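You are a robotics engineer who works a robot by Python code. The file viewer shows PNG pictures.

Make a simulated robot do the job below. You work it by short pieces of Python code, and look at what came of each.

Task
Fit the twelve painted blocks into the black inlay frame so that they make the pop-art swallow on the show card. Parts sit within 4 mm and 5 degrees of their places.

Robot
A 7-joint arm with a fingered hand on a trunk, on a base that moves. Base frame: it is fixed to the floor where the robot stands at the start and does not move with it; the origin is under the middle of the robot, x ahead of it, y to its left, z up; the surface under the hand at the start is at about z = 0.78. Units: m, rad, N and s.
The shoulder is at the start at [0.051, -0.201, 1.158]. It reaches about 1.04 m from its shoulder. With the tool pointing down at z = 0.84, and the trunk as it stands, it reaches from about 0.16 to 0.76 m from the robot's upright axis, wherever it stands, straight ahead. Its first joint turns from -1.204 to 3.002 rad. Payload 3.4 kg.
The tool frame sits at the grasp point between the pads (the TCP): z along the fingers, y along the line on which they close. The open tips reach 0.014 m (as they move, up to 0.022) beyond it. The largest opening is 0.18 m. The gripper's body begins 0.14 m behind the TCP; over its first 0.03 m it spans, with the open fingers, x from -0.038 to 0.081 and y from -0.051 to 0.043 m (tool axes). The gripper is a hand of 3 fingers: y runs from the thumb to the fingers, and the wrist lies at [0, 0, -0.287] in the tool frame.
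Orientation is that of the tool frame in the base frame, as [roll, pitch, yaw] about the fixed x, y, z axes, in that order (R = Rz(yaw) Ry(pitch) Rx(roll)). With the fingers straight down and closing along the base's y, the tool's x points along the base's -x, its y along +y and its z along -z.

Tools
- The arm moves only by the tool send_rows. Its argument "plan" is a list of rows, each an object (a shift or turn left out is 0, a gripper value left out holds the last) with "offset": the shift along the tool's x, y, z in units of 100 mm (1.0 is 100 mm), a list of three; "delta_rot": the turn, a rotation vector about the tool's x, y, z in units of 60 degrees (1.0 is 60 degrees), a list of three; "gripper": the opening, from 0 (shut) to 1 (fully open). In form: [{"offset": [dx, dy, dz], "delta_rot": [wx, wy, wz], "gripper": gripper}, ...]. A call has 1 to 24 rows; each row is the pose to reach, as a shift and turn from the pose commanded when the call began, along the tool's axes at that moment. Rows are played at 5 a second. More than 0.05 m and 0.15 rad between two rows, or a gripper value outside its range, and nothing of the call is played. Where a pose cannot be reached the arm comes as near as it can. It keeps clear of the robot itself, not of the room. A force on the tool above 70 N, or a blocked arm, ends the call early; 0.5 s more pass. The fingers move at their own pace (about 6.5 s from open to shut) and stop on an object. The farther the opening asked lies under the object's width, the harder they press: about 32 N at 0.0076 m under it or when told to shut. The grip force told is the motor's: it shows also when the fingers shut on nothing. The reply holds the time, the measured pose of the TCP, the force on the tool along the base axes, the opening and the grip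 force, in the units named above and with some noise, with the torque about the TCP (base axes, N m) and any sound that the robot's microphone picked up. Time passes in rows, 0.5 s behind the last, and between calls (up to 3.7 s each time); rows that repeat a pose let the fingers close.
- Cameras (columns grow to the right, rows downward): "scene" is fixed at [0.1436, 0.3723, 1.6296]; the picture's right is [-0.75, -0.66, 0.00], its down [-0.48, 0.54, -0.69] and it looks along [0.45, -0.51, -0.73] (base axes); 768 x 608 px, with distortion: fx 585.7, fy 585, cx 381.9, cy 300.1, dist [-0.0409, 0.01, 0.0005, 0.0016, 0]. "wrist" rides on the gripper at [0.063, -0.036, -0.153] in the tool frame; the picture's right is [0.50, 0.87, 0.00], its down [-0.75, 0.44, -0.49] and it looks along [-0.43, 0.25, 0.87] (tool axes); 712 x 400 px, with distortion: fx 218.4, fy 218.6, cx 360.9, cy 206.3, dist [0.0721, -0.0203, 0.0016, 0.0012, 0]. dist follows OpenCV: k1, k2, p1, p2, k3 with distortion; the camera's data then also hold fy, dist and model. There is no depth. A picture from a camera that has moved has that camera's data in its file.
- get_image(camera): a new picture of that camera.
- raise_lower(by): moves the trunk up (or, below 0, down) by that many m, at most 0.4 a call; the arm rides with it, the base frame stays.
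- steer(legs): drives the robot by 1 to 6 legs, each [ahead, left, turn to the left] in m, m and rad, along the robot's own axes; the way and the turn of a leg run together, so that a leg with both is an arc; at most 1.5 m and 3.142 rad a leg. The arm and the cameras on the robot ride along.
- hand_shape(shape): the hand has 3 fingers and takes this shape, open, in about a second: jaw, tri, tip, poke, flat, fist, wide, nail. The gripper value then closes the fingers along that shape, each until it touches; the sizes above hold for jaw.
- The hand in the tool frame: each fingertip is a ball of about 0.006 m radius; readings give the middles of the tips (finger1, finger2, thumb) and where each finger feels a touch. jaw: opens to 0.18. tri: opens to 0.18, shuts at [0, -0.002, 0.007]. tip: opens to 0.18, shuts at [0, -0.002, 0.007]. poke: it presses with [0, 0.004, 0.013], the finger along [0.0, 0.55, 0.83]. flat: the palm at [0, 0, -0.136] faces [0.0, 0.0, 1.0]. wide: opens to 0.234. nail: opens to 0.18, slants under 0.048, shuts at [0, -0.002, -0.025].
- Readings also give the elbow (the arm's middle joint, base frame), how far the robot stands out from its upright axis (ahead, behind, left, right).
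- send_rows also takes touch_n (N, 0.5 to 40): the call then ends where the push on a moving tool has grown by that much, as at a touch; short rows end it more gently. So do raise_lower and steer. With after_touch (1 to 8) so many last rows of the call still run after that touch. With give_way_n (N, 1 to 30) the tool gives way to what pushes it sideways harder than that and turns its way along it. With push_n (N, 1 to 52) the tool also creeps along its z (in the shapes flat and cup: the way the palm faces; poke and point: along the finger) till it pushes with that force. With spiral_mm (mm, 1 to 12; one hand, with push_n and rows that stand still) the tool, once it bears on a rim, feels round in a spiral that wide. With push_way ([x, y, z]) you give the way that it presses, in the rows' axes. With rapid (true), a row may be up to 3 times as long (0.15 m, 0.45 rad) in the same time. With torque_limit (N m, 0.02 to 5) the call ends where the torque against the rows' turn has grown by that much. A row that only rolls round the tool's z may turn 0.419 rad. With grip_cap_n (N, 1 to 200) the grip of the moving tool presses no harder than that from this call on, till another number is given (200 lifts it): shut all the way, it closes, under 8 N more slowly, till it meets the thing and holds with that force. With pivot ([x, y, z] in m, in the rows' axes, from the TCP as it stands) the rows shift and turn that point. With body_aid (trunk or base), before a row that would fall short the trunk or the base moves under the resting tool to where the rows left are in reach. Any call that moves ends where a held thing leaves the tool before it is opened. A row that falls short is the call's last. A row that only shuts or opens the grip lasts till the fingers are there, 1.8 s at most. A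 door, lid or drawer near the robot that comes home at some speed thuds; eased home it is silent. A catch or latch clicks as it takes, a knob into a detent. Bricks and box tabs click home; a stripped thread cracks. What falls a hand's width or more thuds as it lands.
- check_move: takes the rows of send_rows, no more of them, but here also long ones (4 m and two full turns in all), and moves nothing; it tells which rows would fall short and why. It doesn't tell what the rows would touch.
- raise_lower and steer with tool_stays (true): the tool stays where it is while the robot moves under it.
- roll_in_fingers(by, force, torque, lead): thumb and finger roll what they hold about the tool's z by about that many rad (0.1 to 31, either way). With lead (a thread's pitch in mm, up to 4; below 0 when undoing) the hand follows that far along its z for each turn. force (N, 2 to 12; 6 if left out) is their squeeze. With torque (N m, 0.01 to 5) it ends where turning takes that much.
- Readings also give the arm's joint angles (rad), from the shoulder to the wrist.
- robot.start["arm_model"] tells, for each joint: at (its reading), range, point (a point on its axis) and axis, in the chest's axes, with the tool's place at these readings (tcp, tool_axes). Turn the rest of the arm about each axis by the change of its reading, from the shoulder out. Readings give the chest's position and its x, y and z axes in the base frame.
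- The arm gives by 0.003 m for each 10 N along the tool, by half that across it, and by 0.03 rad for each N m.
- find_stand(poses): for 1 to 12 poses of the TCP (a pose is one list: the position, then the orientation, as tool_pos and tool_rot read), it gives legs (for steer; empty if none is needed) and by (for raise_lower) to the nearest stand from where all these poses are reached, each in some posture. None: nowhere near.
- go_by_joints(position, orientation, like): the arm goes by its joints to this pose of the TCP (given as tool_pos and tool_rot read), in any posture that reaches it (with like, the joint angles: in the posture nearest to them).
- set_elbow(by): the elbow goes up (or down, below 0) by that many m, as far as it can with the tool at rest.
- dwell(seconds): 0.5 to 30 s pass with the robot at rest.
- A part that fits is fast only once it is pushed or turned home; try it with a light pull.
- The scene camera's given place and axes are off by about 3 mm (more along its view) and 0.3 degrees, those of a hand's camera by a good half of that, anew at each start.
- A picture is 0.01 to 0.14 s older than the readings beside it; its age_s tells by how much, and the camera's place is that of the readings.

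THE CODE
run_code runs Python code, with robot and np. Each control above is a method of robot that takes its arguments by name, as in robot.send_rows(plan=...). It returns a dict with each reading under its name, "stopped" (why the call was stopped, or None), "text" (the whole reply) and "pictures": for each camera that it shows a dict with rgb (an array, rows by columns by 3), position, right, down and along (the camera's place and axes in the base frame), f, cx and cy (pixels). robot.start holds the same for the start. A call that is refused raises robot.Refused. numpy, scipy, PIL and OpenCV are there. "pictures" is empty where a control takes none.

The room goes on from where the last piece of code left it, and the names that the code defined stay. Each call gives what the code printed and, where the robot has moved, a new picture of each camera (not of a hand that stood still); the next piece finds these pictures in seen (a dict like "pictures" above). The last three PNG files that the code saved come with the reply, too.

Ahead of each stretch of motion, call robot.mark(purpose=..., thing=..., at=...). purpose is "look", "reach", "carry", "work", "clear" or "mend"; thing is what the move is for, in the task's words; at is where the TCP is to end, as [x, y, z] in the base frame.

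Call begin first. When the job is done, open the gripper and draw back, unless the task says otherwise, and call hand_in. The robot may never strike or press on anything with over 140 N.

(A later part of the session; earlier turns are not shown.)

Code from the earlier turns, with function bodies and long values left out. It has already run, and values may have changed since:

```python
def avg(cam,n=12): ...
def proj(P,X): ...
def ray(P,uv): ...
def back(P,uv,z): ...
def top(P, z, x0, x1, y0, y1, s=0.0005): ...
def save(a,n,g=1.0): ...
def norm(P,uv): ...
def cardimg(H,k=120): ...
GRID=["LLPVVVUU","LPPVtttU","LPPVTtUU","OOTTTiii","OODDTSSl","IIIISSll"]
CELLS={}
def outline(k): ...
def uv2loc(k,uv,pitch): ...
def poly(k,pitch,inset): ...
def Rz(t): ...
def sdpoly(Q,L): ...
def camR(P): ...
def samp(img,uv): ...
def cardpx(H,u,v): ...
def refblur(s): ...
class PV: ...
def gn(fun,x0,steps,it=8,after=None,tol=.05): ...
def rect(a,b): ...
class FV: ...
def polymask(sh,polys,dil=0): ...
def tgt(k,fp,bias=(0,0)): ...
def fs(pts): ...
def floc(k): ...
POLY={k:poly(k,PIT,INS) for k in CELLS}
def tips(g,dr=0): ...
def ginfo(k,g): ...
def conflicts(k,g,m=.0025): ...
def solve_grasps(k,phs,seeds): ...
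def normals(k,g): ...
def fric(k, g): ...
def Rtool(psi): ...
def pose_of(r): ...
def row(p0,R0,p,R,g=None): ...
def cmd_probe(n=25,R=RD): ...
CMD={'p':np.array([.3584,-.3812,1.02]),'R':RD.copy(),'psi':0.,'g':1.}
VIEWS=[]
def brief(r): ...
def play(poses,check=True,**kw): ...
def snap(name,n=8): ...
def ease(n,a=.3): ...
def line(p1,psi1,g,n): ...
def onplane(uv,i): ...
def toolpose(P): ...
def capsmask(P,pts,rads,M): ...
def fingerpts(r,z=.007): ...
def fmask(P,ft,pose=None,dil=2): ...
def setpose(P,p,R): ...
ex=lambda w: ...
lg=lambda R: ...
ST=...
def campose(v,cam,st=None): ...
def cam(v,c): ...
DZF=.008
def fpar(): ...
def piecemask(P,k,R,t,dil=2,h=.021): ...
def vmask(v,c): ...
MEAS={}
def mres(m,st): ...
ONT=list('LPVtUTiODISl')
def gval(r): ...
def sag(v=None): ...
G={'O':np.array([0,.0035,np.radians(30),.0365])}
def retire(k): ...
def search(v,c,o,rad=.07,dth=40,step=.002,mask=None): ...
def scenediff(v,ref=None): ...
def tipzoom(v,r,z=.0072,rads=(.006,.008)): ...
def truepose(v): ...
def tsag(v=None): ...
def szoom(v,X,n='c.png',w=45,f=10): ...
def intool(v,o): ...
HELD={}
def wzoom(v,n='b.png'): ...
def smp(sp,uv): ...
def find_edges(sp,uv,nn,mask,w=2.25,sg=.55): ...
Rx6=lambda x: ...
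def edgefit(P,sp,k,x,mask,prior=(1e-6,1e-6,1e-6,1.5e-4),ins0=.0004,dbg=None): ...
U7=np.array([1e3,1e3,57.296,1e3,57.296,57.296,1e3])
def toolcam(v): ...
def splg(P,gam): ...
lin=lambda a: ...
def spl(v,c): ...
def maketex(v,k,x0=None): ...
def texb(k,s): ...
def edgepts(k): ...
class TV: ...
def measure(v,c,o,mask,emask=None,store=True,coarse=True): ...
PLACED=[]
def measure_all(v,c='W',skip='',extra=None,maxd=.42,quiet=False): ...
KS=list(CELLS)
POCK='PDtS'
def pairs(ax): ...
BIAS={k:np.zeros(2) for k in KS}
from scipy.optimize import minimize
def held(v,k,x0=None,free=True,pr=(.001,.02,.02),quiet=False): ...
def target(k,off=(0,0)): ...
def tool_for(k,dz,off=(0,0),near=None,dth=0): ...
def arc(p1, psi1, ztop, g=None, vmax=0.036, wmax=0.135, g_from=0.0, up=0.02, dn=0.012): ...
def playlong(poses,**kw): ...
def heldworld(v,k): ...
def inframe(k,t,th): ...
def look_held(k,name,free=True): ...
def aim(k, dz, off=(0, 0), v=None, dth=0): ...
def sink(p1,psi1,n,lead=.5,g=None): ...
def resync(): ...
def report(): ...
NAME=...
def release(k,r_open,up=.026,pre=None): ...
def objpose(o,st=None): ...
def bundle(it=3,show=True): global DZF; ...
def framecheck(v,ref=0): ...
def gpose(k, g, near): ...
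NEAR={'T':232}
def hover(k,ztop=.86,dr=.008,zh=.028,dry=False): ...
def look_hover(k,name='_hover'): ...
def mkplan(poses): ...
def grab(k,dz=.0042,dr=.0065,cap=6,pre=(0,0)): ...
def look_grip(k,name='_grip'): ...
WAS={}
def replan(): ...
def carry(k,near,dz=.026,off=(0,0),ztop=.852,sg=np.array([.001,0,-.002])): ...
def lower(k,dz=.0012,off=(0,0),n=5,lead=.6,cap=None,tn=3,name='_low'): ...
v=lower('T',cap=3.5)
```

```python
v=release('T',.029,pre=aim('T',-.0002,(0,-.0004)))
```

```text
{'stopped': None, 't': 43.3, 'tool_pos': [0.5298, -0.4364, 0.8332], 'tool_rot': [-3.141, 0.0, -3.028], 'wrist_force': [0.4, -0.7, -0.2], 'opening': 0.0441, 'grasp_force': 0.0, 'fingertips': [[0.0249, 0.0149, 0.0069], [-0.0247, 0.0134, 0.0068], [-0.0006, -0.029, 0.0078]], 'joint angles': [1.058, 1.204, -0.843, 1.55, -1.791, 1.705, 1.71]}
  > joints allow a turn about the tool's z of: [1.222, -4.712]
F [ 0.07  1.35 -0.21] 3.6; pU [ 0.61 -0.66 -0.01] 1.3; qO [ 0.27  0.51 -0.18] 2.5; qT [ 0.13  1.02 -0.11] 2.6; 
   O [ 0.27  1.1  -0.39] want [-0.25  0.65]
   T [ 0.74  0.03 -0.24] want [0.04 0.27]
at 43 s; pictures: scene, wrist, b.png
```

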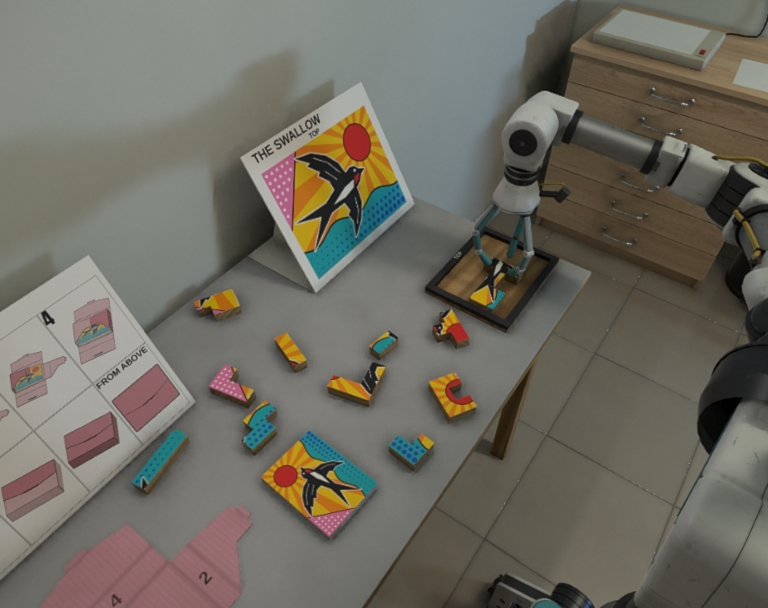

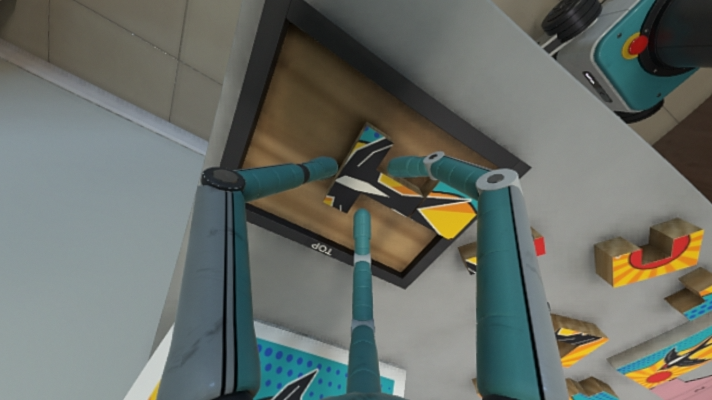

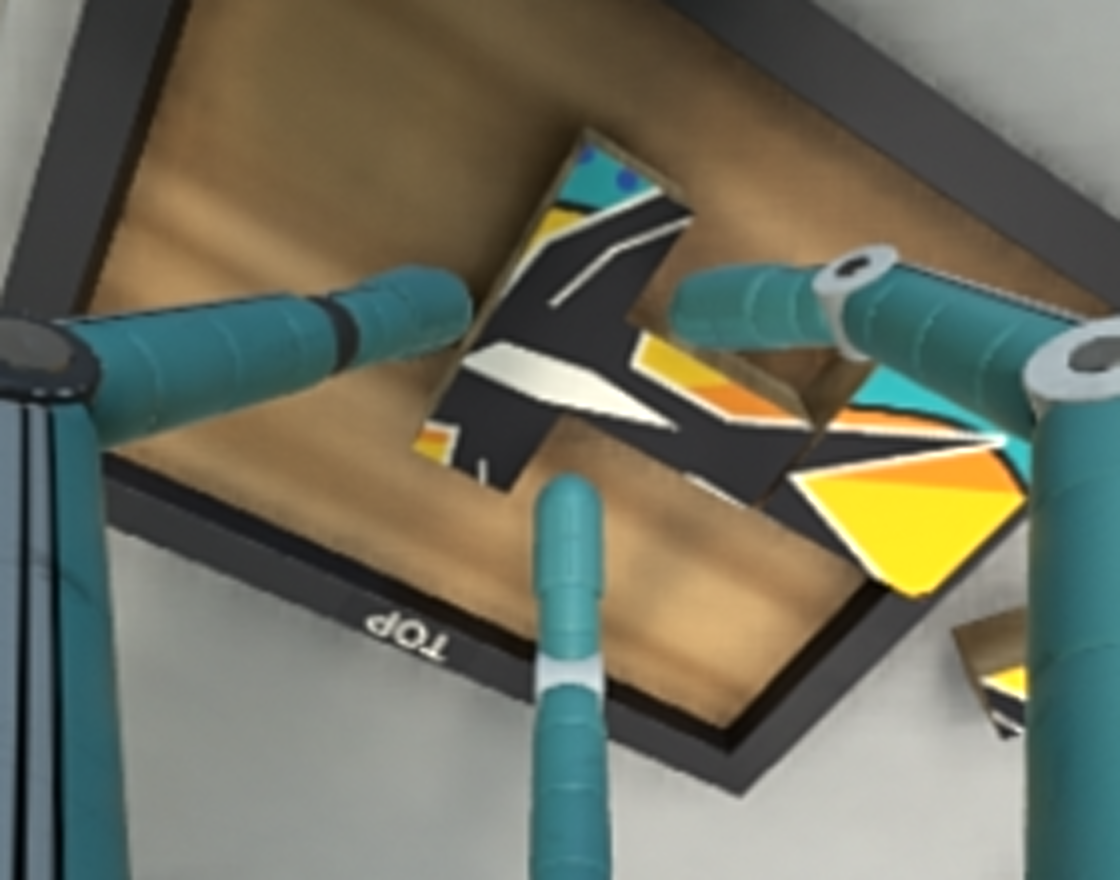

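```python
G['V']=np.array([.0130,.0130,np.radians(225),.0205]); NEAR['V']=64
v=hover('V',dr=.009)
def scene_placed(v):
    P=cam(v,'S'); mk=vmask(v,'S'); tm={k:piecemask(P,k,*objpose('q'+k)[::-1],dil=1,h=0) for k in PLACED}
    for k in PLACED:
        m=measure(v,'S','q'+k,mk,np.any([tm[j] for j in tm if j!=k]+[mk],0),store=False)
        if m: print('  scene',k,(inframe(k,m['x'],m['x'][2])*U7[:3]).round(2))
scene_placed(v); report(); bundle()
```

```text
18 64.2 every row is in reach
{'stopped': None, 't': 47.3, 'tool_pos': [0.5414, -0.0326, 0.8272], 'tool_rot': [-3.141, 0.001, -2.021], 'wrist_force': [0.3, 0.5, -0.4], 'opening': 0.0446, 'grasp_force': 0.0, 'fingertips': [[0.0262, 0.015, 0.0068], [-0.0247, 0.0134, 0.0068], [-0.0006, -0.029, 0.0078]], 'joint angles': [1.386, 0.483, -1.264, 1.6, -1.833, 1.742, 1.504]}
  > joints allow a turn about the tool's z of: [1.571, -4.538]
search 40.1 [-2.  0.  4.]
pV [-0.51 -1.51 -0.13] 1.2; pU [-0.99 -1.38 -0.05] 1.4; pi [-0.53 -1.73 -0.19] 0.8; pD [-1.03 -1.55 -0.21] 1.1; pS [-0.36 -1.83 -0.51] 1.4; 
   edges [(88, 0.02), (79, -0.02), (28, 0.22), (33, -0.06), (5, -0.0), (11, 0.18)]
tex V [-0.03 -0.06 -0.03  0.   -0.   -0.    0.28]

sag [ 0.4  0.6 -1.  -2.6 -1.8  0.2]
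  scene O [ 0.26  0.84 -0.26]
  scene T [ 0.44 -0.26 -0.15]
   O [ 0.26  1.09 -0.39] want [-0.25  0.65]
   T [ 0.73  0.03 -0.24] want [0.04 0.27]
sc [-1.89  3.65  0.13 -0.64  1.62 -2.76] +- [1.23 0.94 1.92 0.8  0.89 1.43]
wm [ 0.1  -0.88  0.01 -1.35 -2.2  -0.2 ] +- [0.34 0.35 1.77 0.57 0.58 1.41]
zt [797.77   8.06] +- [1.78 0.14]
F [ 542.02 -428.83  100.65   -3.11] +- [0.39 0.33 1.41 0.16]
Fd [ 78.54 104.58  14.01  10.57   8.7 ] +- [0.08 0.1  0.04 0.05 0.52]
sh [ 0.33 22.  ] +- [0.02 0.03]
qT [ 529.54 -427.45   96.4 ] +- [0.39 0.34 2.25]
vT_clear [-0.24 -1.02  0.54  0.97  0.64  0.71] +- [0.36 0.32 0.31 0.94 1.37 0.45]
vV_hover [ 0.59  1.37 -0.01  0.28 -0.12  1.47] +- [0.5  0.34 0.28 1.06 1.11 0.49]
chi median 2.0 [(('start', 'S', 'F'), 47)]
at 47 s; pictures: scene, wrist, a.png, b.png
```

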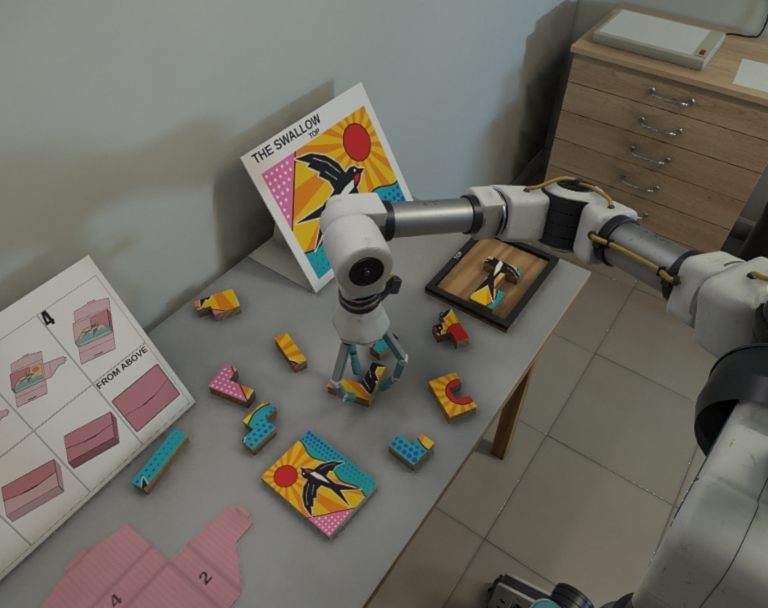

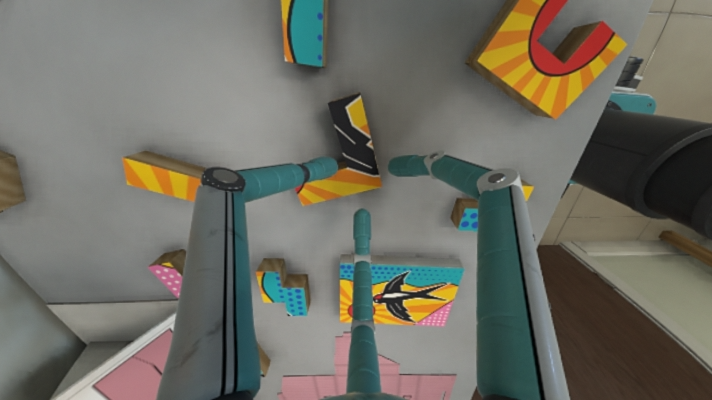

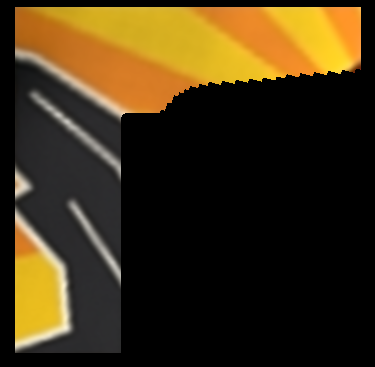

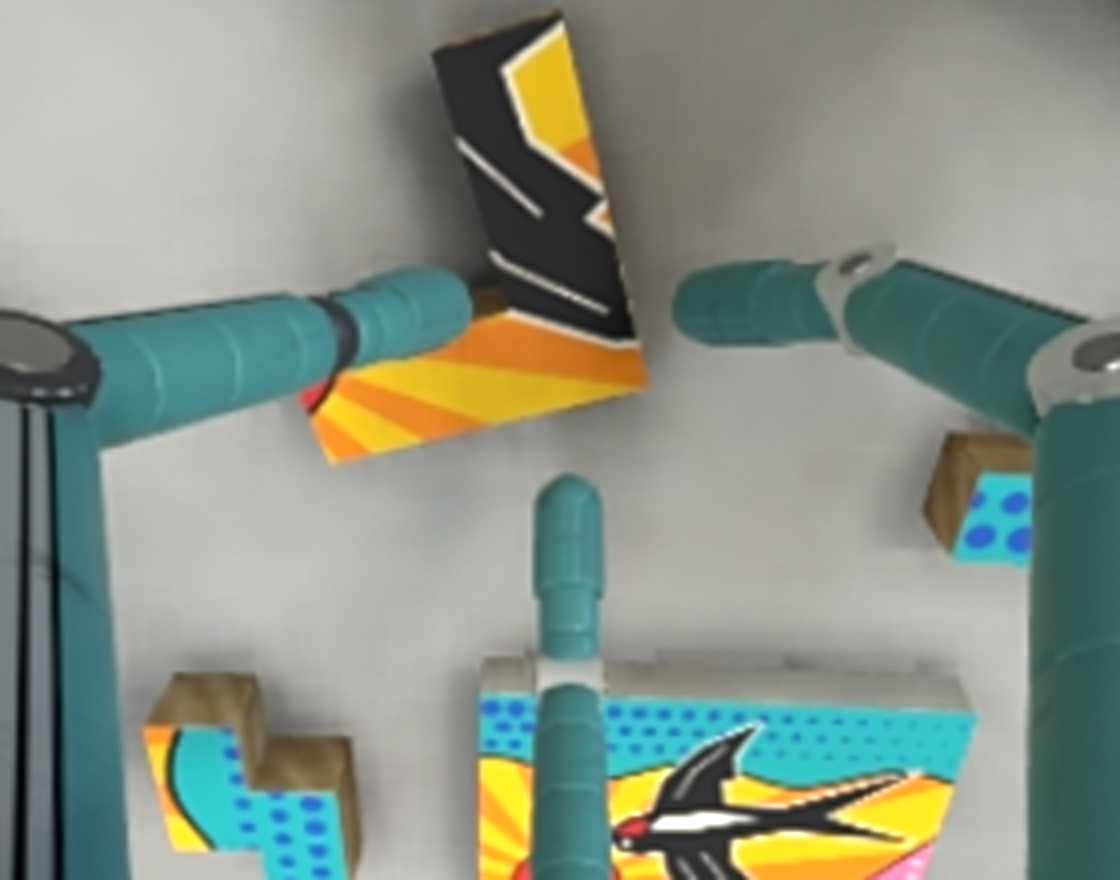

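```python
v=grab('V',dz=.0047,dr=.008)
```

```text
{'stopped': None, 't': 49.5, 'tool_pos': [0.5443, -0.0349, 0.804], 'tool_rot': [-3.141, 0.001, -2.021], 'wrist_force': [-0.4, 0.2, 0.2], 'opening': 0.028, 'grasp_force': 6.2, 'fingertips': [[0.018, 0.0107, 0.0074], [-0.0175, 0.0111, 0.0066], [-0.0003, -0.0182, 0.0063]], 'joint angles': [1.354, 0.489, -1.281, 1.592, -1.861, 1.707, 1.492]}
  > mean force: [-0.32, -0.17, 0.25]
  > touch: [[0.0148, 0.0086, 0.007], [-0.0151, 0.0087, 0.0072], [0.0005, -0.0147, 0.007]]
  > joints allow a turn about the tool's z of: [1.571, -4.538]

sag [ 0.4  0.  -1.2 -1.7 -2.1 -0.5]
was  V [  0.36 -17.96  45.06  -4.47   0.15  -0.04]
held V [ -0.21 -16.57  44.59  -3.78   0.17   0.03] 3.8
held V [ -0.02 -16.55  44.56  -4.47   0.15  -0.04] 2.4
at 50 s; pictures: scene, wrist, b.png
```

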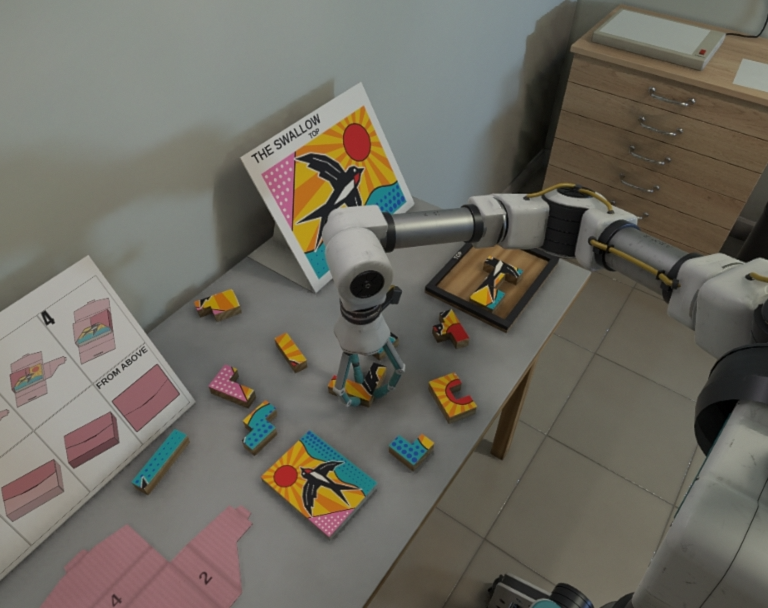

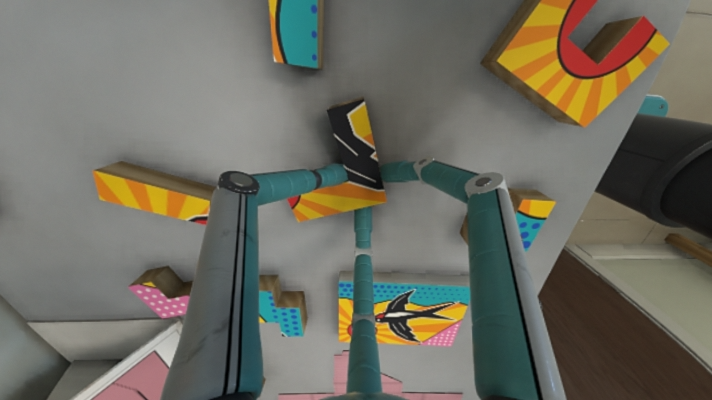

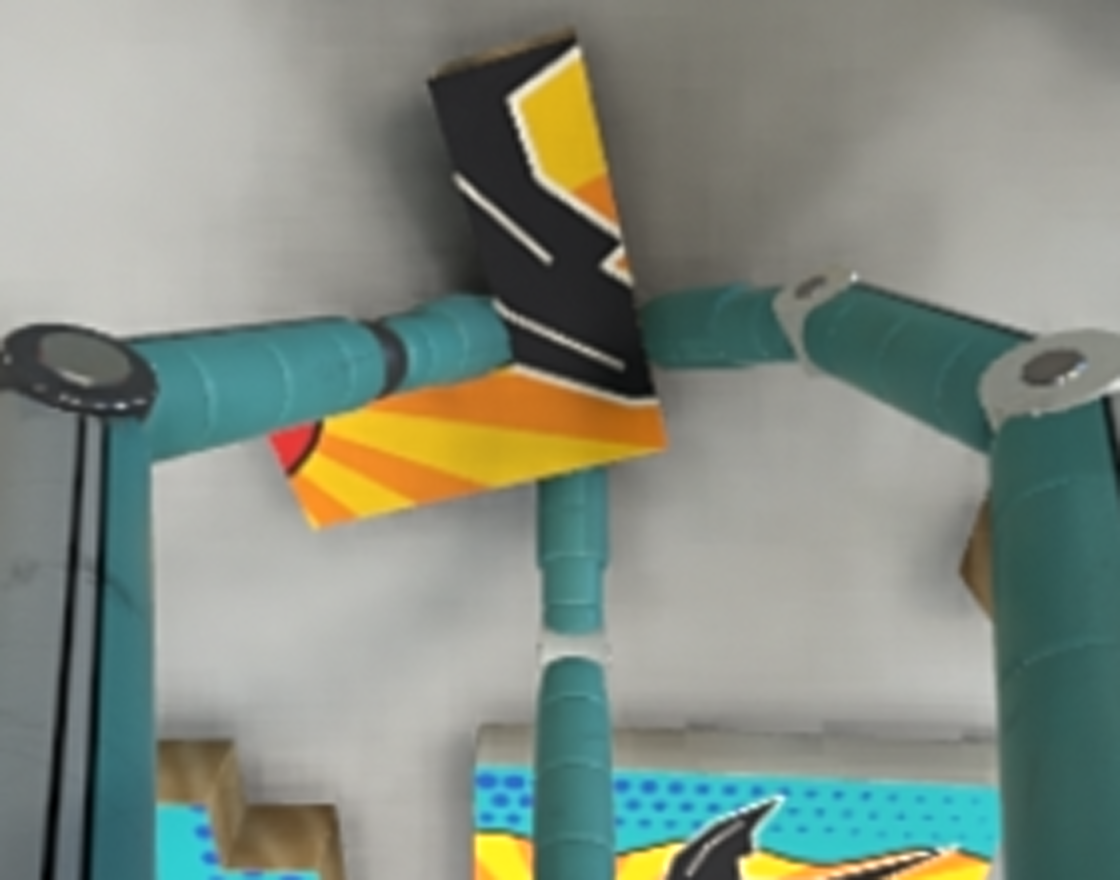

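```python
replan()
v=carry('V',-39,dz=.028,off=(.001,.001))
```

```text
#I:0.7 #L:0.3 #O:-0.1 DT:1.2 IS:1.4 LP:0.9 OD:1.2 OT:1.8 PV:0.9 Sl:0.9 TS:1.2 Ti:1.0 Tt:1.2 U#:0.2 VT:0.9 VU:1.6 Vt:1.4 i#:0.7 l#:0.3 tU:0.9
#L:0.2 #P:0.5 #U:0.2 #V:0.0 DI:1.3 I#:0.5 LO:1.2 LP:1.0 OI:1.4 PO:0.9 PT:0.5 S#:1.0 Sl:1.3 TD:1.3 TS:1.3 Ui:1.0 Ut:0.6 VT:0.9 Vt:0.8 iS:1.0 il:1.5 l#:0.5 tT:0.8 tU:0.8 ti:1.1
{'L': [0.76, 0.68], 'P': [0.49, 0.44], 'V': [0.94, 0.21], 'U': [0.71, -0.72], 't': [0.82, -0.48], 'i': [0.38, -0.23], 'D': [0.13, 0.56], 'S': [0.09, -0.46], 'l': [-0.46, -0.68], 'I': [-0.46, 0.23]}
19 -38.8 every row is in reach
{'stopped': None, 't': 53.8, 'tool_pos': [0.6038, -0.413, 0.8402], 'tool_rot': [3.139, 0.001, 2.467], 'wrist_force': [-0.2, -0.8, -1.5], 'opening': 0.0277, 'grasp_force': 5.2, 'fingertips': [[0.0181, 0.0098, 0.0077], [-0.0179, 0.0104, 0.007], [-0.0003, -0.0182, 0.0063]], 'joint angles': [1.292, 1.035, -1.038, 1.323, -1.815, 1.707, 2.464]}
  > touch: [[0.0152, 0.0069, 0.0071], [-0.0145, 0.0071, 0.0073], [0.0, -0.0163, 0.0062]]
  > joints allow a turn about the tool's z of: [0.524, -5.411]
held V [ -0.01 -17.5   44.34  -4.47   0.15  -0.04] 3.1
held V [ -0.35 -17.41  44.57  -3.43   0.53   0.75] 3.0
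F [-1.42  0.63  0.68] 3.4; pt [-0.77  1.59  0.21] 2.4; pD [-0.71  2.29 -0.2 ] 1.6; qO [-0.66  0.74  0.05] 3.2; qT [-0.71  0.35 -0.06] 3.0; 
sag [ 1.  -1.3 -0.5 -0.8 -1.8  1.4] | foot in frame (up,left,deg) [ 1.   -0.29  0.08] want [0.94 0.21] foot above floor 30.51 tilt [0.84 0.15]
at 54 s; pictures: scene, wrist, b.png
```

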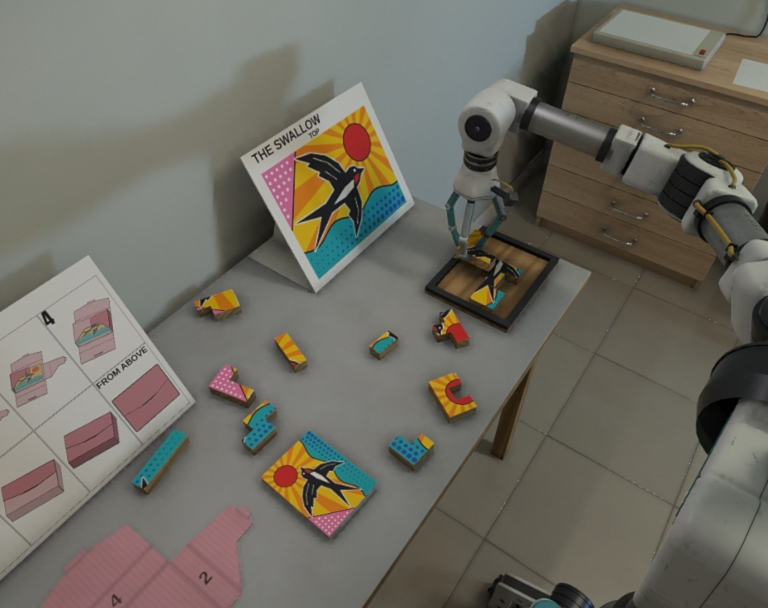

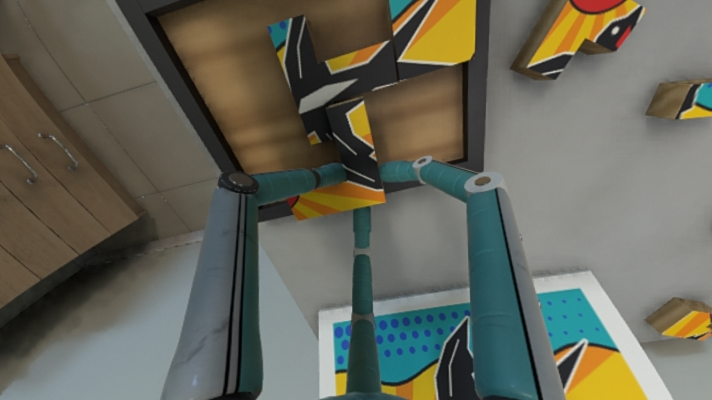

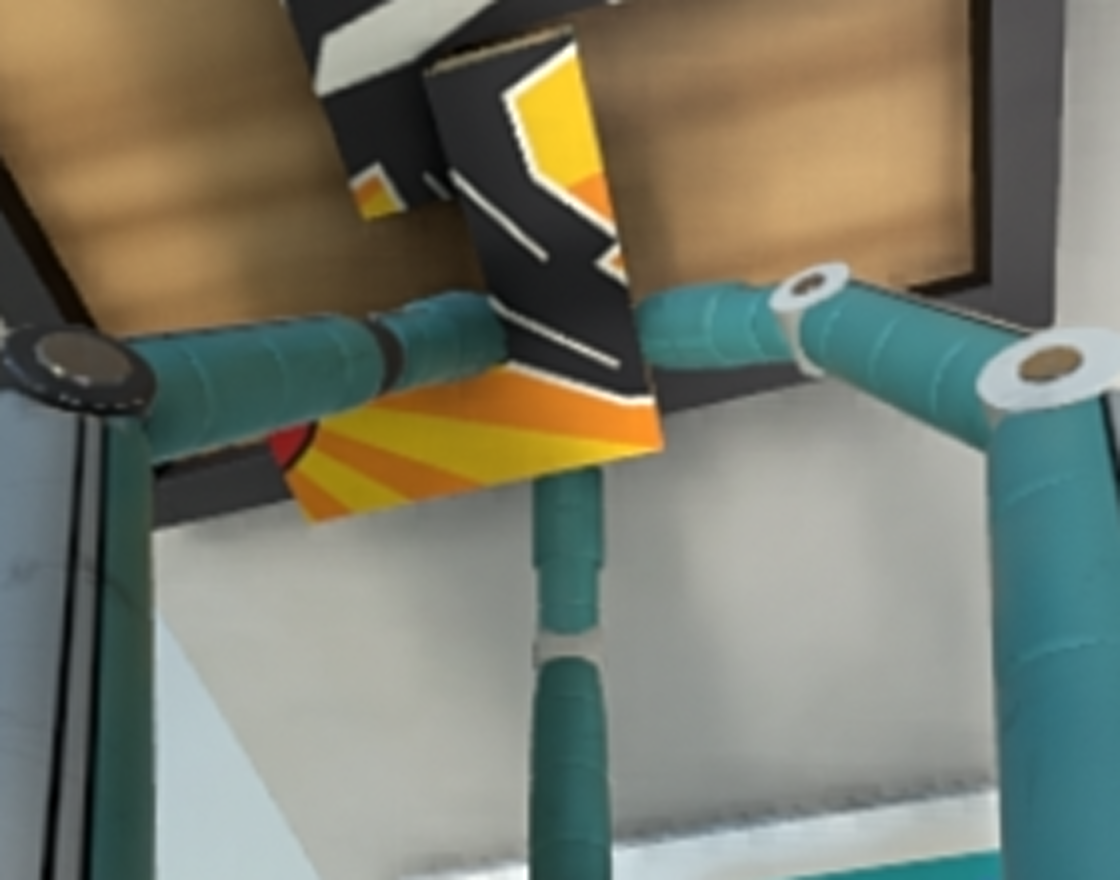

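```python
def chis(v): print({key[2]:round(float((mres(m,ST)**2).sum())) for key,m in MEAS.items() if key[0]==v['name']})
chis(v)
t,R=heldworld(v,'V'); measure_all(v,extra=piecemask(cam(v,'W'),'V',R,t,dil=4,h=.022)); bundle(); chis(v); report()
x=held(v,'V'); x=held(v,'V',x); x=held(v,'V',x,pr=(.01,.1,.1)); save(v['heldimg'],'a.png')
P=cam(v,'W'); mk=vmask(v,'W')|piecemask(P,'V',R,t,dil=4,h=.022)
for k in PLACED: mk|=piecemask(P,k,*objpose('q'+k)[::-1],dil=1,h=.022)
pv=FV(P,fpar(),mk); pv.res(fpar()); a=pv.show(600); save(np.hstack([a[:600]*1.5,a[1200:]]),'c.png')
```

```text
{'F': 78, 'pt': 3, 'pD': 6, 'qO': 11, 'qT': 4}
F [-0.38 -0.2   0.34] 3.1; pt [0.08 0.1  0.1 ] 2.3; pD [ 0.01  0.26 -0.19] 1.6; qO [ 0.06 -0.02  0.03] 3.1; qT [-0.03 -0.08 -0.08] 2.9; 
sc [-2.25  3.47  0.13 -0.62  1.61 -2.24] +- [1.18 0.9  1.91 0.78 0.88 1.32]
wm [-0.01 -0.96  0.03 -1.36 -2.28 -0.69] +- [0.32 0.32 1.77 0.54 0.55 1.3 ]
zt [797.78   8.04] +- [1.78 0.12]
F [ 542.1  -428.78  101.22   -3.18] +- [0.36 0.31 1.3  0.15]
Fd [ 78.57 104.64  14.01  10.6    8.68] +- [0.08 0.09 0.04 0.05 0.52]
sh [ 0.33 22.  ] +- [0.02 0.03]
vV_hover [ 0.35  1.36  0.02  0.22 -0.1   1.44] +- [0.44 0.32 0.26 1.02 1.08 0.46]
vV_grip [0.87 0.34 0.38 0.3  0.29 0.62] +- [0.44 0.32 0.26 0.98 1.02 0.45]
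vV_over [ 0.53 -0.72 -0.75 -0.62 -0.4  -1.3 ] +- [0.4  0.4  0.29 0.94 1.34 0.42]
chi median 2.2 [(('start', 'S', 'F'), 47)]
{'F': 11, 'pt': 2, 'pD': 5, 'qO': 11, 'qT': 3}
   O [ 0.24  1.05 -0.38] want [-0.25  0.65]
   T [ 0.6 -0.1 -0.3] want [0.04 0.27]
held V [ -0.32 -17.37  44.61  -3.31   0.52   0.95] 3.0
held V [ -0.33 -17.37  44.61  -3.29   0.49   0.98] 3.0
held V [ -0.32 -17.37  44.61  -3.3    0.5    0.97] 3.0
at 54 s; pictures: a.png, c.png
```

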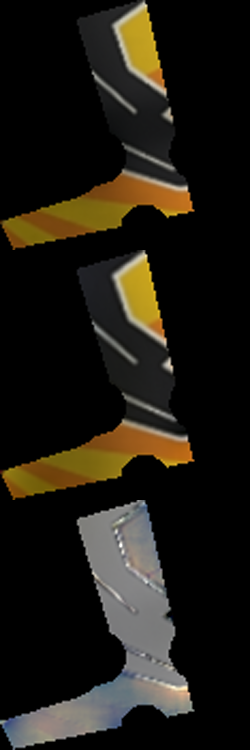

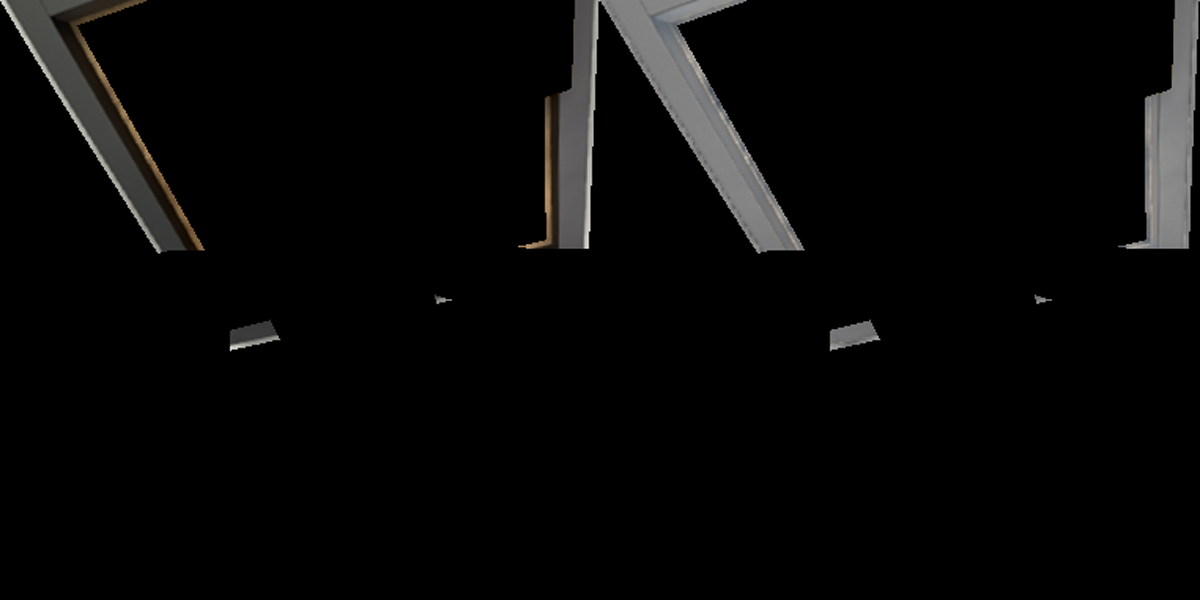

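```python
_measure=measure; COARSE=[True]
def measure(v,c,o,mask,emask=None,store=True): return _measure(v,c,o,mask,emask,store,COARSE[0])
def measure2(v,**kw):
    measure_all(v,quiet=True,**kw); bundle(2,show=False); COARSE[0]=False
    try: measure_all(v,**kw)
    finally: COARSE[0]=True
    bundle(2,show=False); chis(v)
def gaps(k,x,others=None):
    # x: (up,left,turn) from the nominal place
    X={j:inframe(j,ST['q'+j],ST['q'+j][2]) for j in PLACED if j!=k}; X.update(others or {}); o={}
    disp=lambda j,x,p:x[:2]+x[2]*np.array([-(p-floc(j))[1],(p-floc(j))[0]])
    for c,r in CELLS[k]:
        for dc,dr,nm in ((0,-1,'up'),(0,1,'dn'),(-1,0,'lf'),(1,0,'rt')):
            j=GRID[r+dr][c+dc] if 0<=r+dr<6 and 0<=c+dc<8 else '#'; n=np.array([-dr,-dc])
            if j==k or (j!='#' and j not in X): continue
            for s in (-.5,.5):
                p=np.array([3-(r+.5+dr/2+s*abs(dc)),4-(c+.5+dc/2+s*abs(dr))])*.026
                g=(.00095 if j=='#' else .0007+disp(j,X[j],p)@n)-disp(k,x,p)@n; o[nm+j]=min(o.get(nm+j,9),round(float(g*1e3),2))
    return dict(sorted(o.items()))
def look_held(k,name):
    v=snap(name); HELD[k]=held(v,k,held(v,k,quiet=True))
    t,R=heldworld(v,k); measure2(v,skip=k,extra=piecemask(cam(v,'W'),k,R,t,dil=4,h=.022)); tell(v,k); wzoom(v); return v
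def tell(v,k):
    t,R=heldworld(v,k); th=np.arctan2(R[1,0],R[0,0]); b=t-.022*R[:,2]; zs=(np.c_[POLY[k],0*POLY[k][:,0]]@R.T+b)[:,2]-(ST['zt'][0]+DZF-.022)
    print('sag',(np.r_[tsag(v)]*1e3).round(1),'| foot (up,left,deg)',(inframe(k,b,th)*U7[:3]).round(2),'top',(inframe(k,t,th)*U7[:3]).round(2)[:2],'want',(BIAS[k]*1e3).round(2),'\nfoot above floor',round((b[2]-ST['zt'][0]-DZF+.022)*1e3,2),(zs.min()*1e3).round(1),(zs.max()*1e3).round(1),'tilt',(lg(R@Rz(-th))[:2]*57.3).round(2),'gaps',gaps(k,inframe(k,b,th)))
BIAS['V']=np.array([.0006,.0002])
v=lower('V',dz=.014,off=(.0004,.0005),n=4,cap=4.5)
```

```text
{'stopped': None, 't': 55.2, 'tool_pos': [0.6015, -0.4112, 0.824], 'tool_rot': [3.139, 0.001, 2.467], 'wrist_force': [0.2, 0.4, -0.3], 'opening': 0.0283, 'grasp_force': 4.8, 'fingertips': [[0.0192, 0.0103, 0.007], [-0.0182, 0.0111, 0.0069], [-0.0004, -0.0203, 0.008]], 'joint angles': [1.265, 1.031, -1.044, 1.321, -1.82, 1.676, 2.464]}
  > touch: [[0.0151, 0.0066, 0.0069], [-0.0152, 0.0072, 0.0069], [0.0004, -0.0169, 0.0074]]
  > joints allow a turn about the tool's z of: [0.524, -5.411]
held V [ -0.31 -17.65  45.35  -3.28   0.8    1.81] 3.1

F [-0.09 -0.04  0.12] 2.9; pt [0.   0.02 0.1 ] 2.4; qO [-0.04  0.04 -0.04] 3.2; qT [-0.07  0.01 -0.04] 3.2; 
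{'F': 14, 'pt': 2, 'qO': 7, 'qT': 1}
sag [ 0.8 -0.7 -1.6 -0.2 -1.6  4. ] | foot (up,left,deg) [0.32 1.44 0.93] top [0.56 0.74] want [0.6 0.2] 
foot above floor 13.45 11.6 14.9 tilt [1.74 0.83] gaps {'dnT': -0.09, 'rtT': 1.53, 'up#': -0.16}
at 55 s; pictures: scene, wrist, b.png
```

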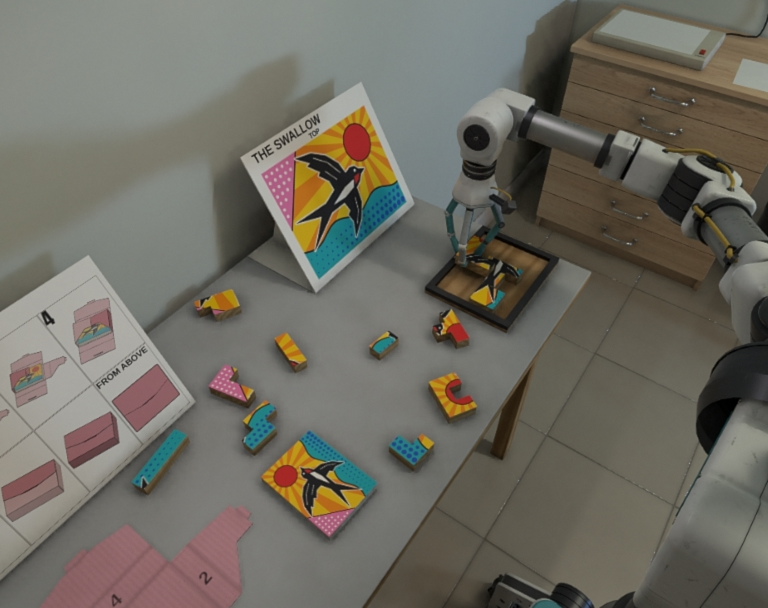

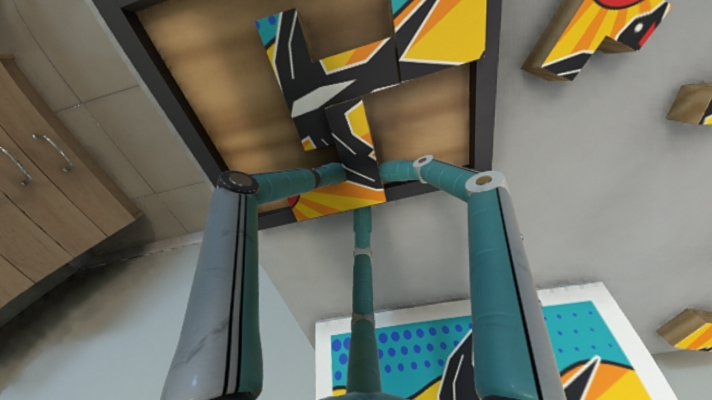

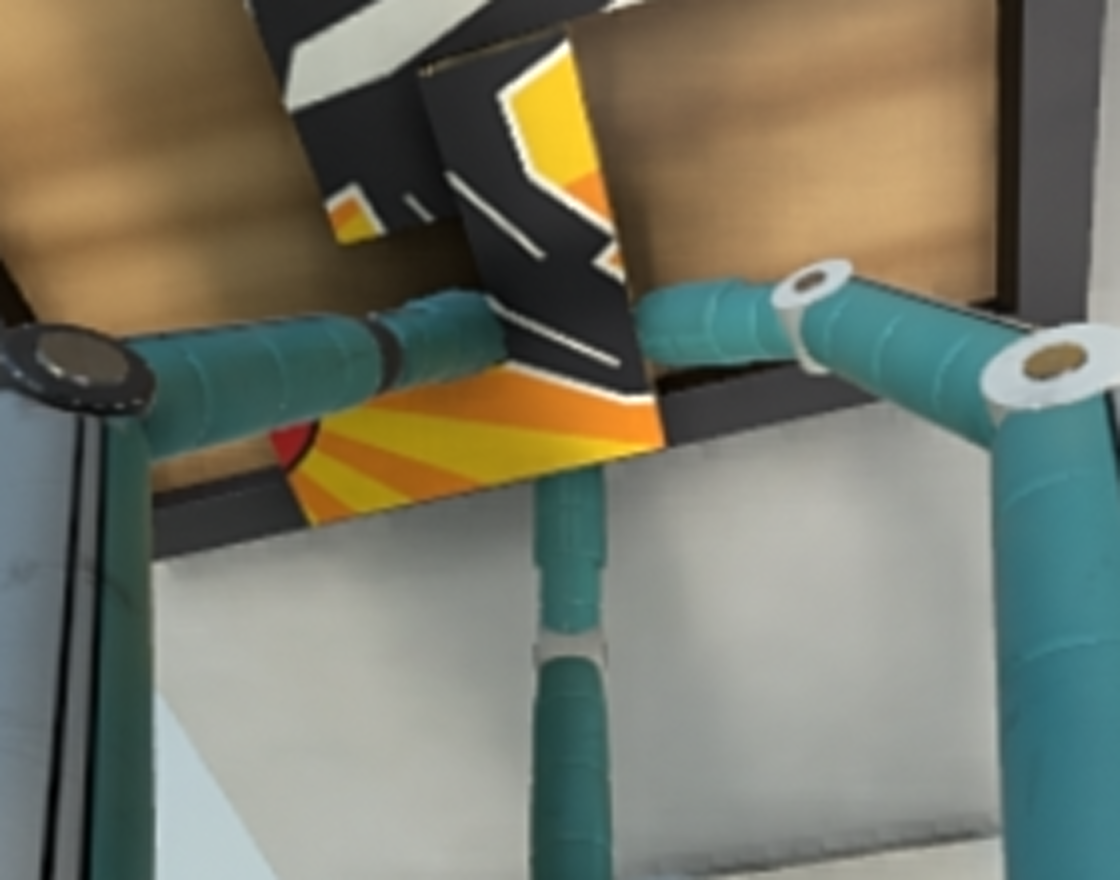

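```python
def retireq(k):
    n='q'+k+'_%d'%len(VIEWS); ST[n]=ST['q'+k].copy()
    for key in list(MEAS):
        if key[2]=='q'+k: m=MEAS.pop(key); m['o']=n; MEAS[(key[0],key[1],n)]=m
pa,psa=aim('V',.0138,(-.0011,.0004)); pb,_=aim('V',.0025,(-.0009,.0004))
r=play([(pa,psa,None)]+[(pa+s*(pb-pa),psa,None) for s in (.1,.5,1)],touch_n=3)
if r['stopped']: resync()
retireq('T')
v=look_held('V','V_low2'); report()
```

```text
{'stopped': None, 't': 56.5, 'tool_pos': [0.6024, -0.4127, 0.813], 'tool_rot': [3.139, -0.001, 2.449], 'wrist_force': [0.4, 0.0, 1.2], 'opening': 0.0283, 'grasp_force': 4.7, 'fingertips': [[0.0183, 0.0098, 0.0072], [-0.0186, 0.0105, 0.007], [-0.0004, -0.0203, 0.008]], 'joint angles': [1.25, 1.031, -1.045, 1.316, -1.822, 1.658, 2.478]}
  > touch: [[0.0142, 0.0073, 0.0067], [-0.0167, 0.0077, 0.01], [-0.0005, -0.0172, 0.0068]]
  > joints allow a turn about the tool's z of: [0.524, -5.411]
held V [ -0.23 -17.69  45.37  -3.48   1.14   1.35] 3.0

F [-0.18 -0.06  0.12] 2.9; pt [-0.04  0.02  0.07] 2.3; qO [-0.07  0.01 -0.09] 3.2; qT [ 0.01  0.01 -0.07] 3.3; 
{'F': 13, 'pt': 2, 'qO': 8, 'qT': 2}
sag [ 0.8 -0.5 -0.9  1.1 -0.4  1.1] | foot (up,left,deg) [-0.12  0.8  -0.15] top [-0.08  0.1 ] want [0.6 0.2] 
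foot above floor 2.94 1.3 3.9 tilt [1.8  0.29] gaps {'dnT': 0.13, 'rtT': 1.78, 'up#': 1.0}
   O [ 0.13  1.03 -0.41] want [-0.25  0.65]
   T [ 0.38 -0.07 -0.36] want [0.04 0.27]
at 57 s; pictures: scene, wrist, b.png
```

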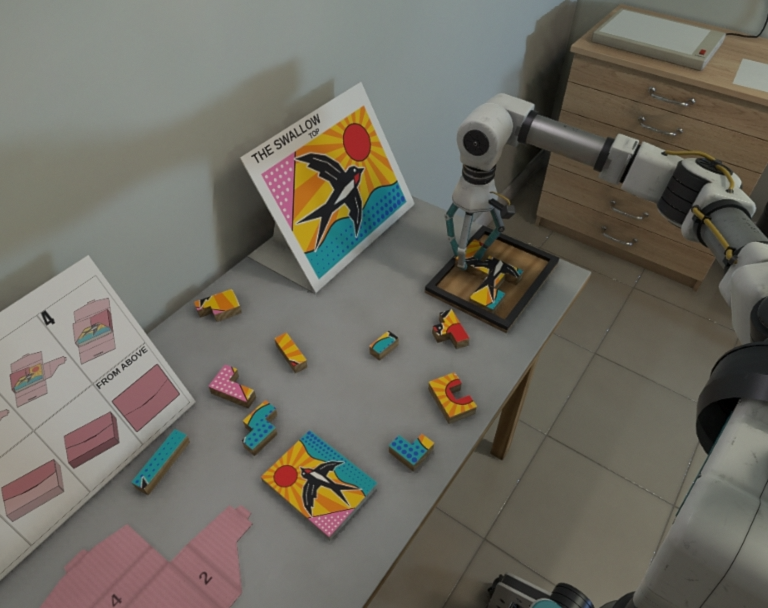

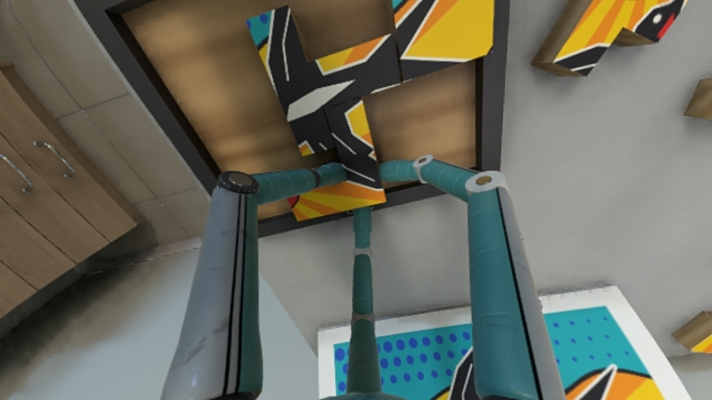

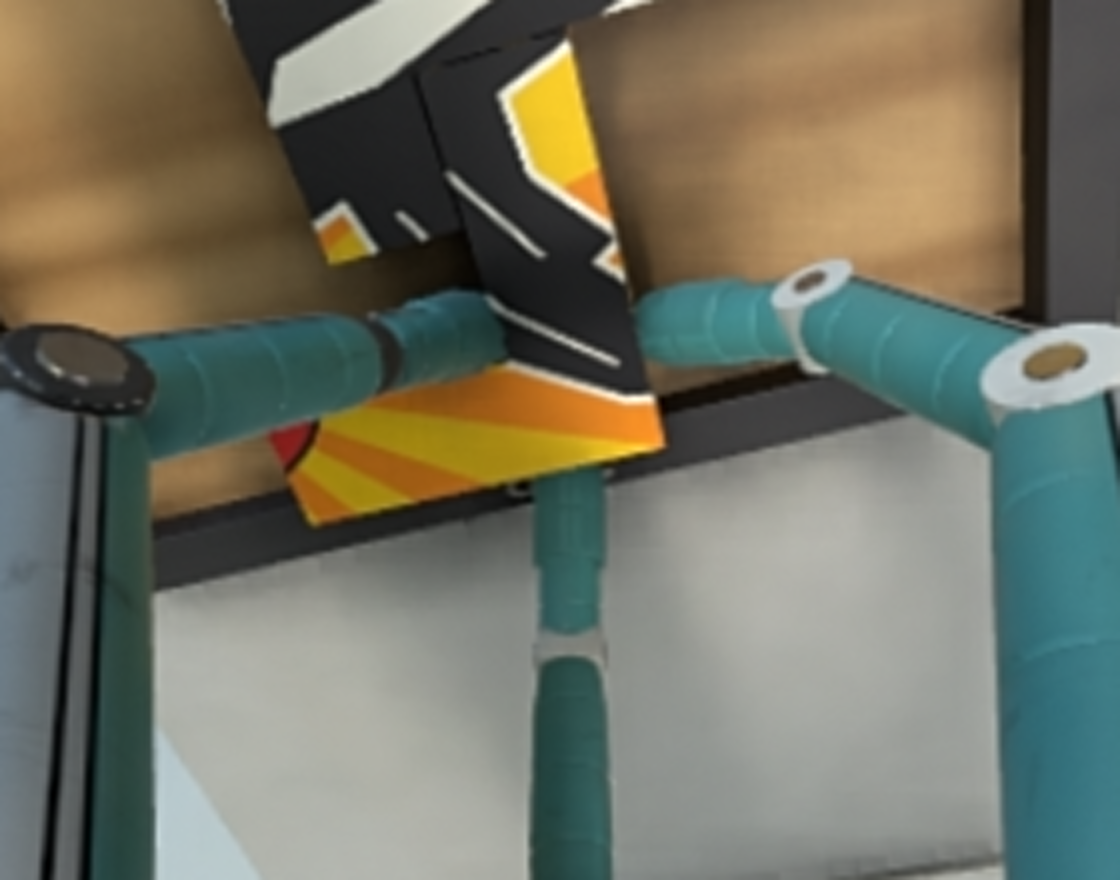

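```python
def nudge(d,dz=0,dth=0): return CMD['p']+Rz(ST['F'][2])@np.r_[d,dz],CMD['psi']+np.radians(dth)
v=release('V',.0265,pre=nudge((.0007,-.0002),.0002,.1)); framecheck(v)
```

```text
{'stopped': None, 't': 58.9, 'tool_pos': [0.6033, -0.4134, 0.8384], 'tool_rot': [3.139, -0.001, 2.449], 'wrist_force': [0.7, 0.1, 0.2], 'opening': 0.0391, 'grasp_force': 0.0, 'fingertips': [[0.0228, 0.0135, 0.0068], [-0.0223, 0.0128, 0.0074], [-0.0002, -0.0264, 0.0081]], 'joint angles': [1.307, 1.037, -1.068, 1.318, -1.801, 1.693, 2.482]}
  > joints allow a turn about the tool's z of: [0.524, -5.411]
F [0.46 0.91 0.24] 3.2; pt [0.52 1.19 0.14] 2.4; pD [ 0.48  1.73 -0.04] 1.7; qO [0.53 0.93 0.04] 3.2; qT [0.48 0.71 0.19] 2.9; qV [0.66 0.69 0.72] 2.7; 
   O [ 0.1   1.04 -0.41] want [-0.25  0.65]
   T [ 0.29 -0.13 -0.27] want [0.04 0.27]
   V [-0.14 -0.09  0.5 ] want [0.6 0.2]
frame moved [0.29 0.11 0.13]
at 59 s; pictures: scene, wrist, b.png
```

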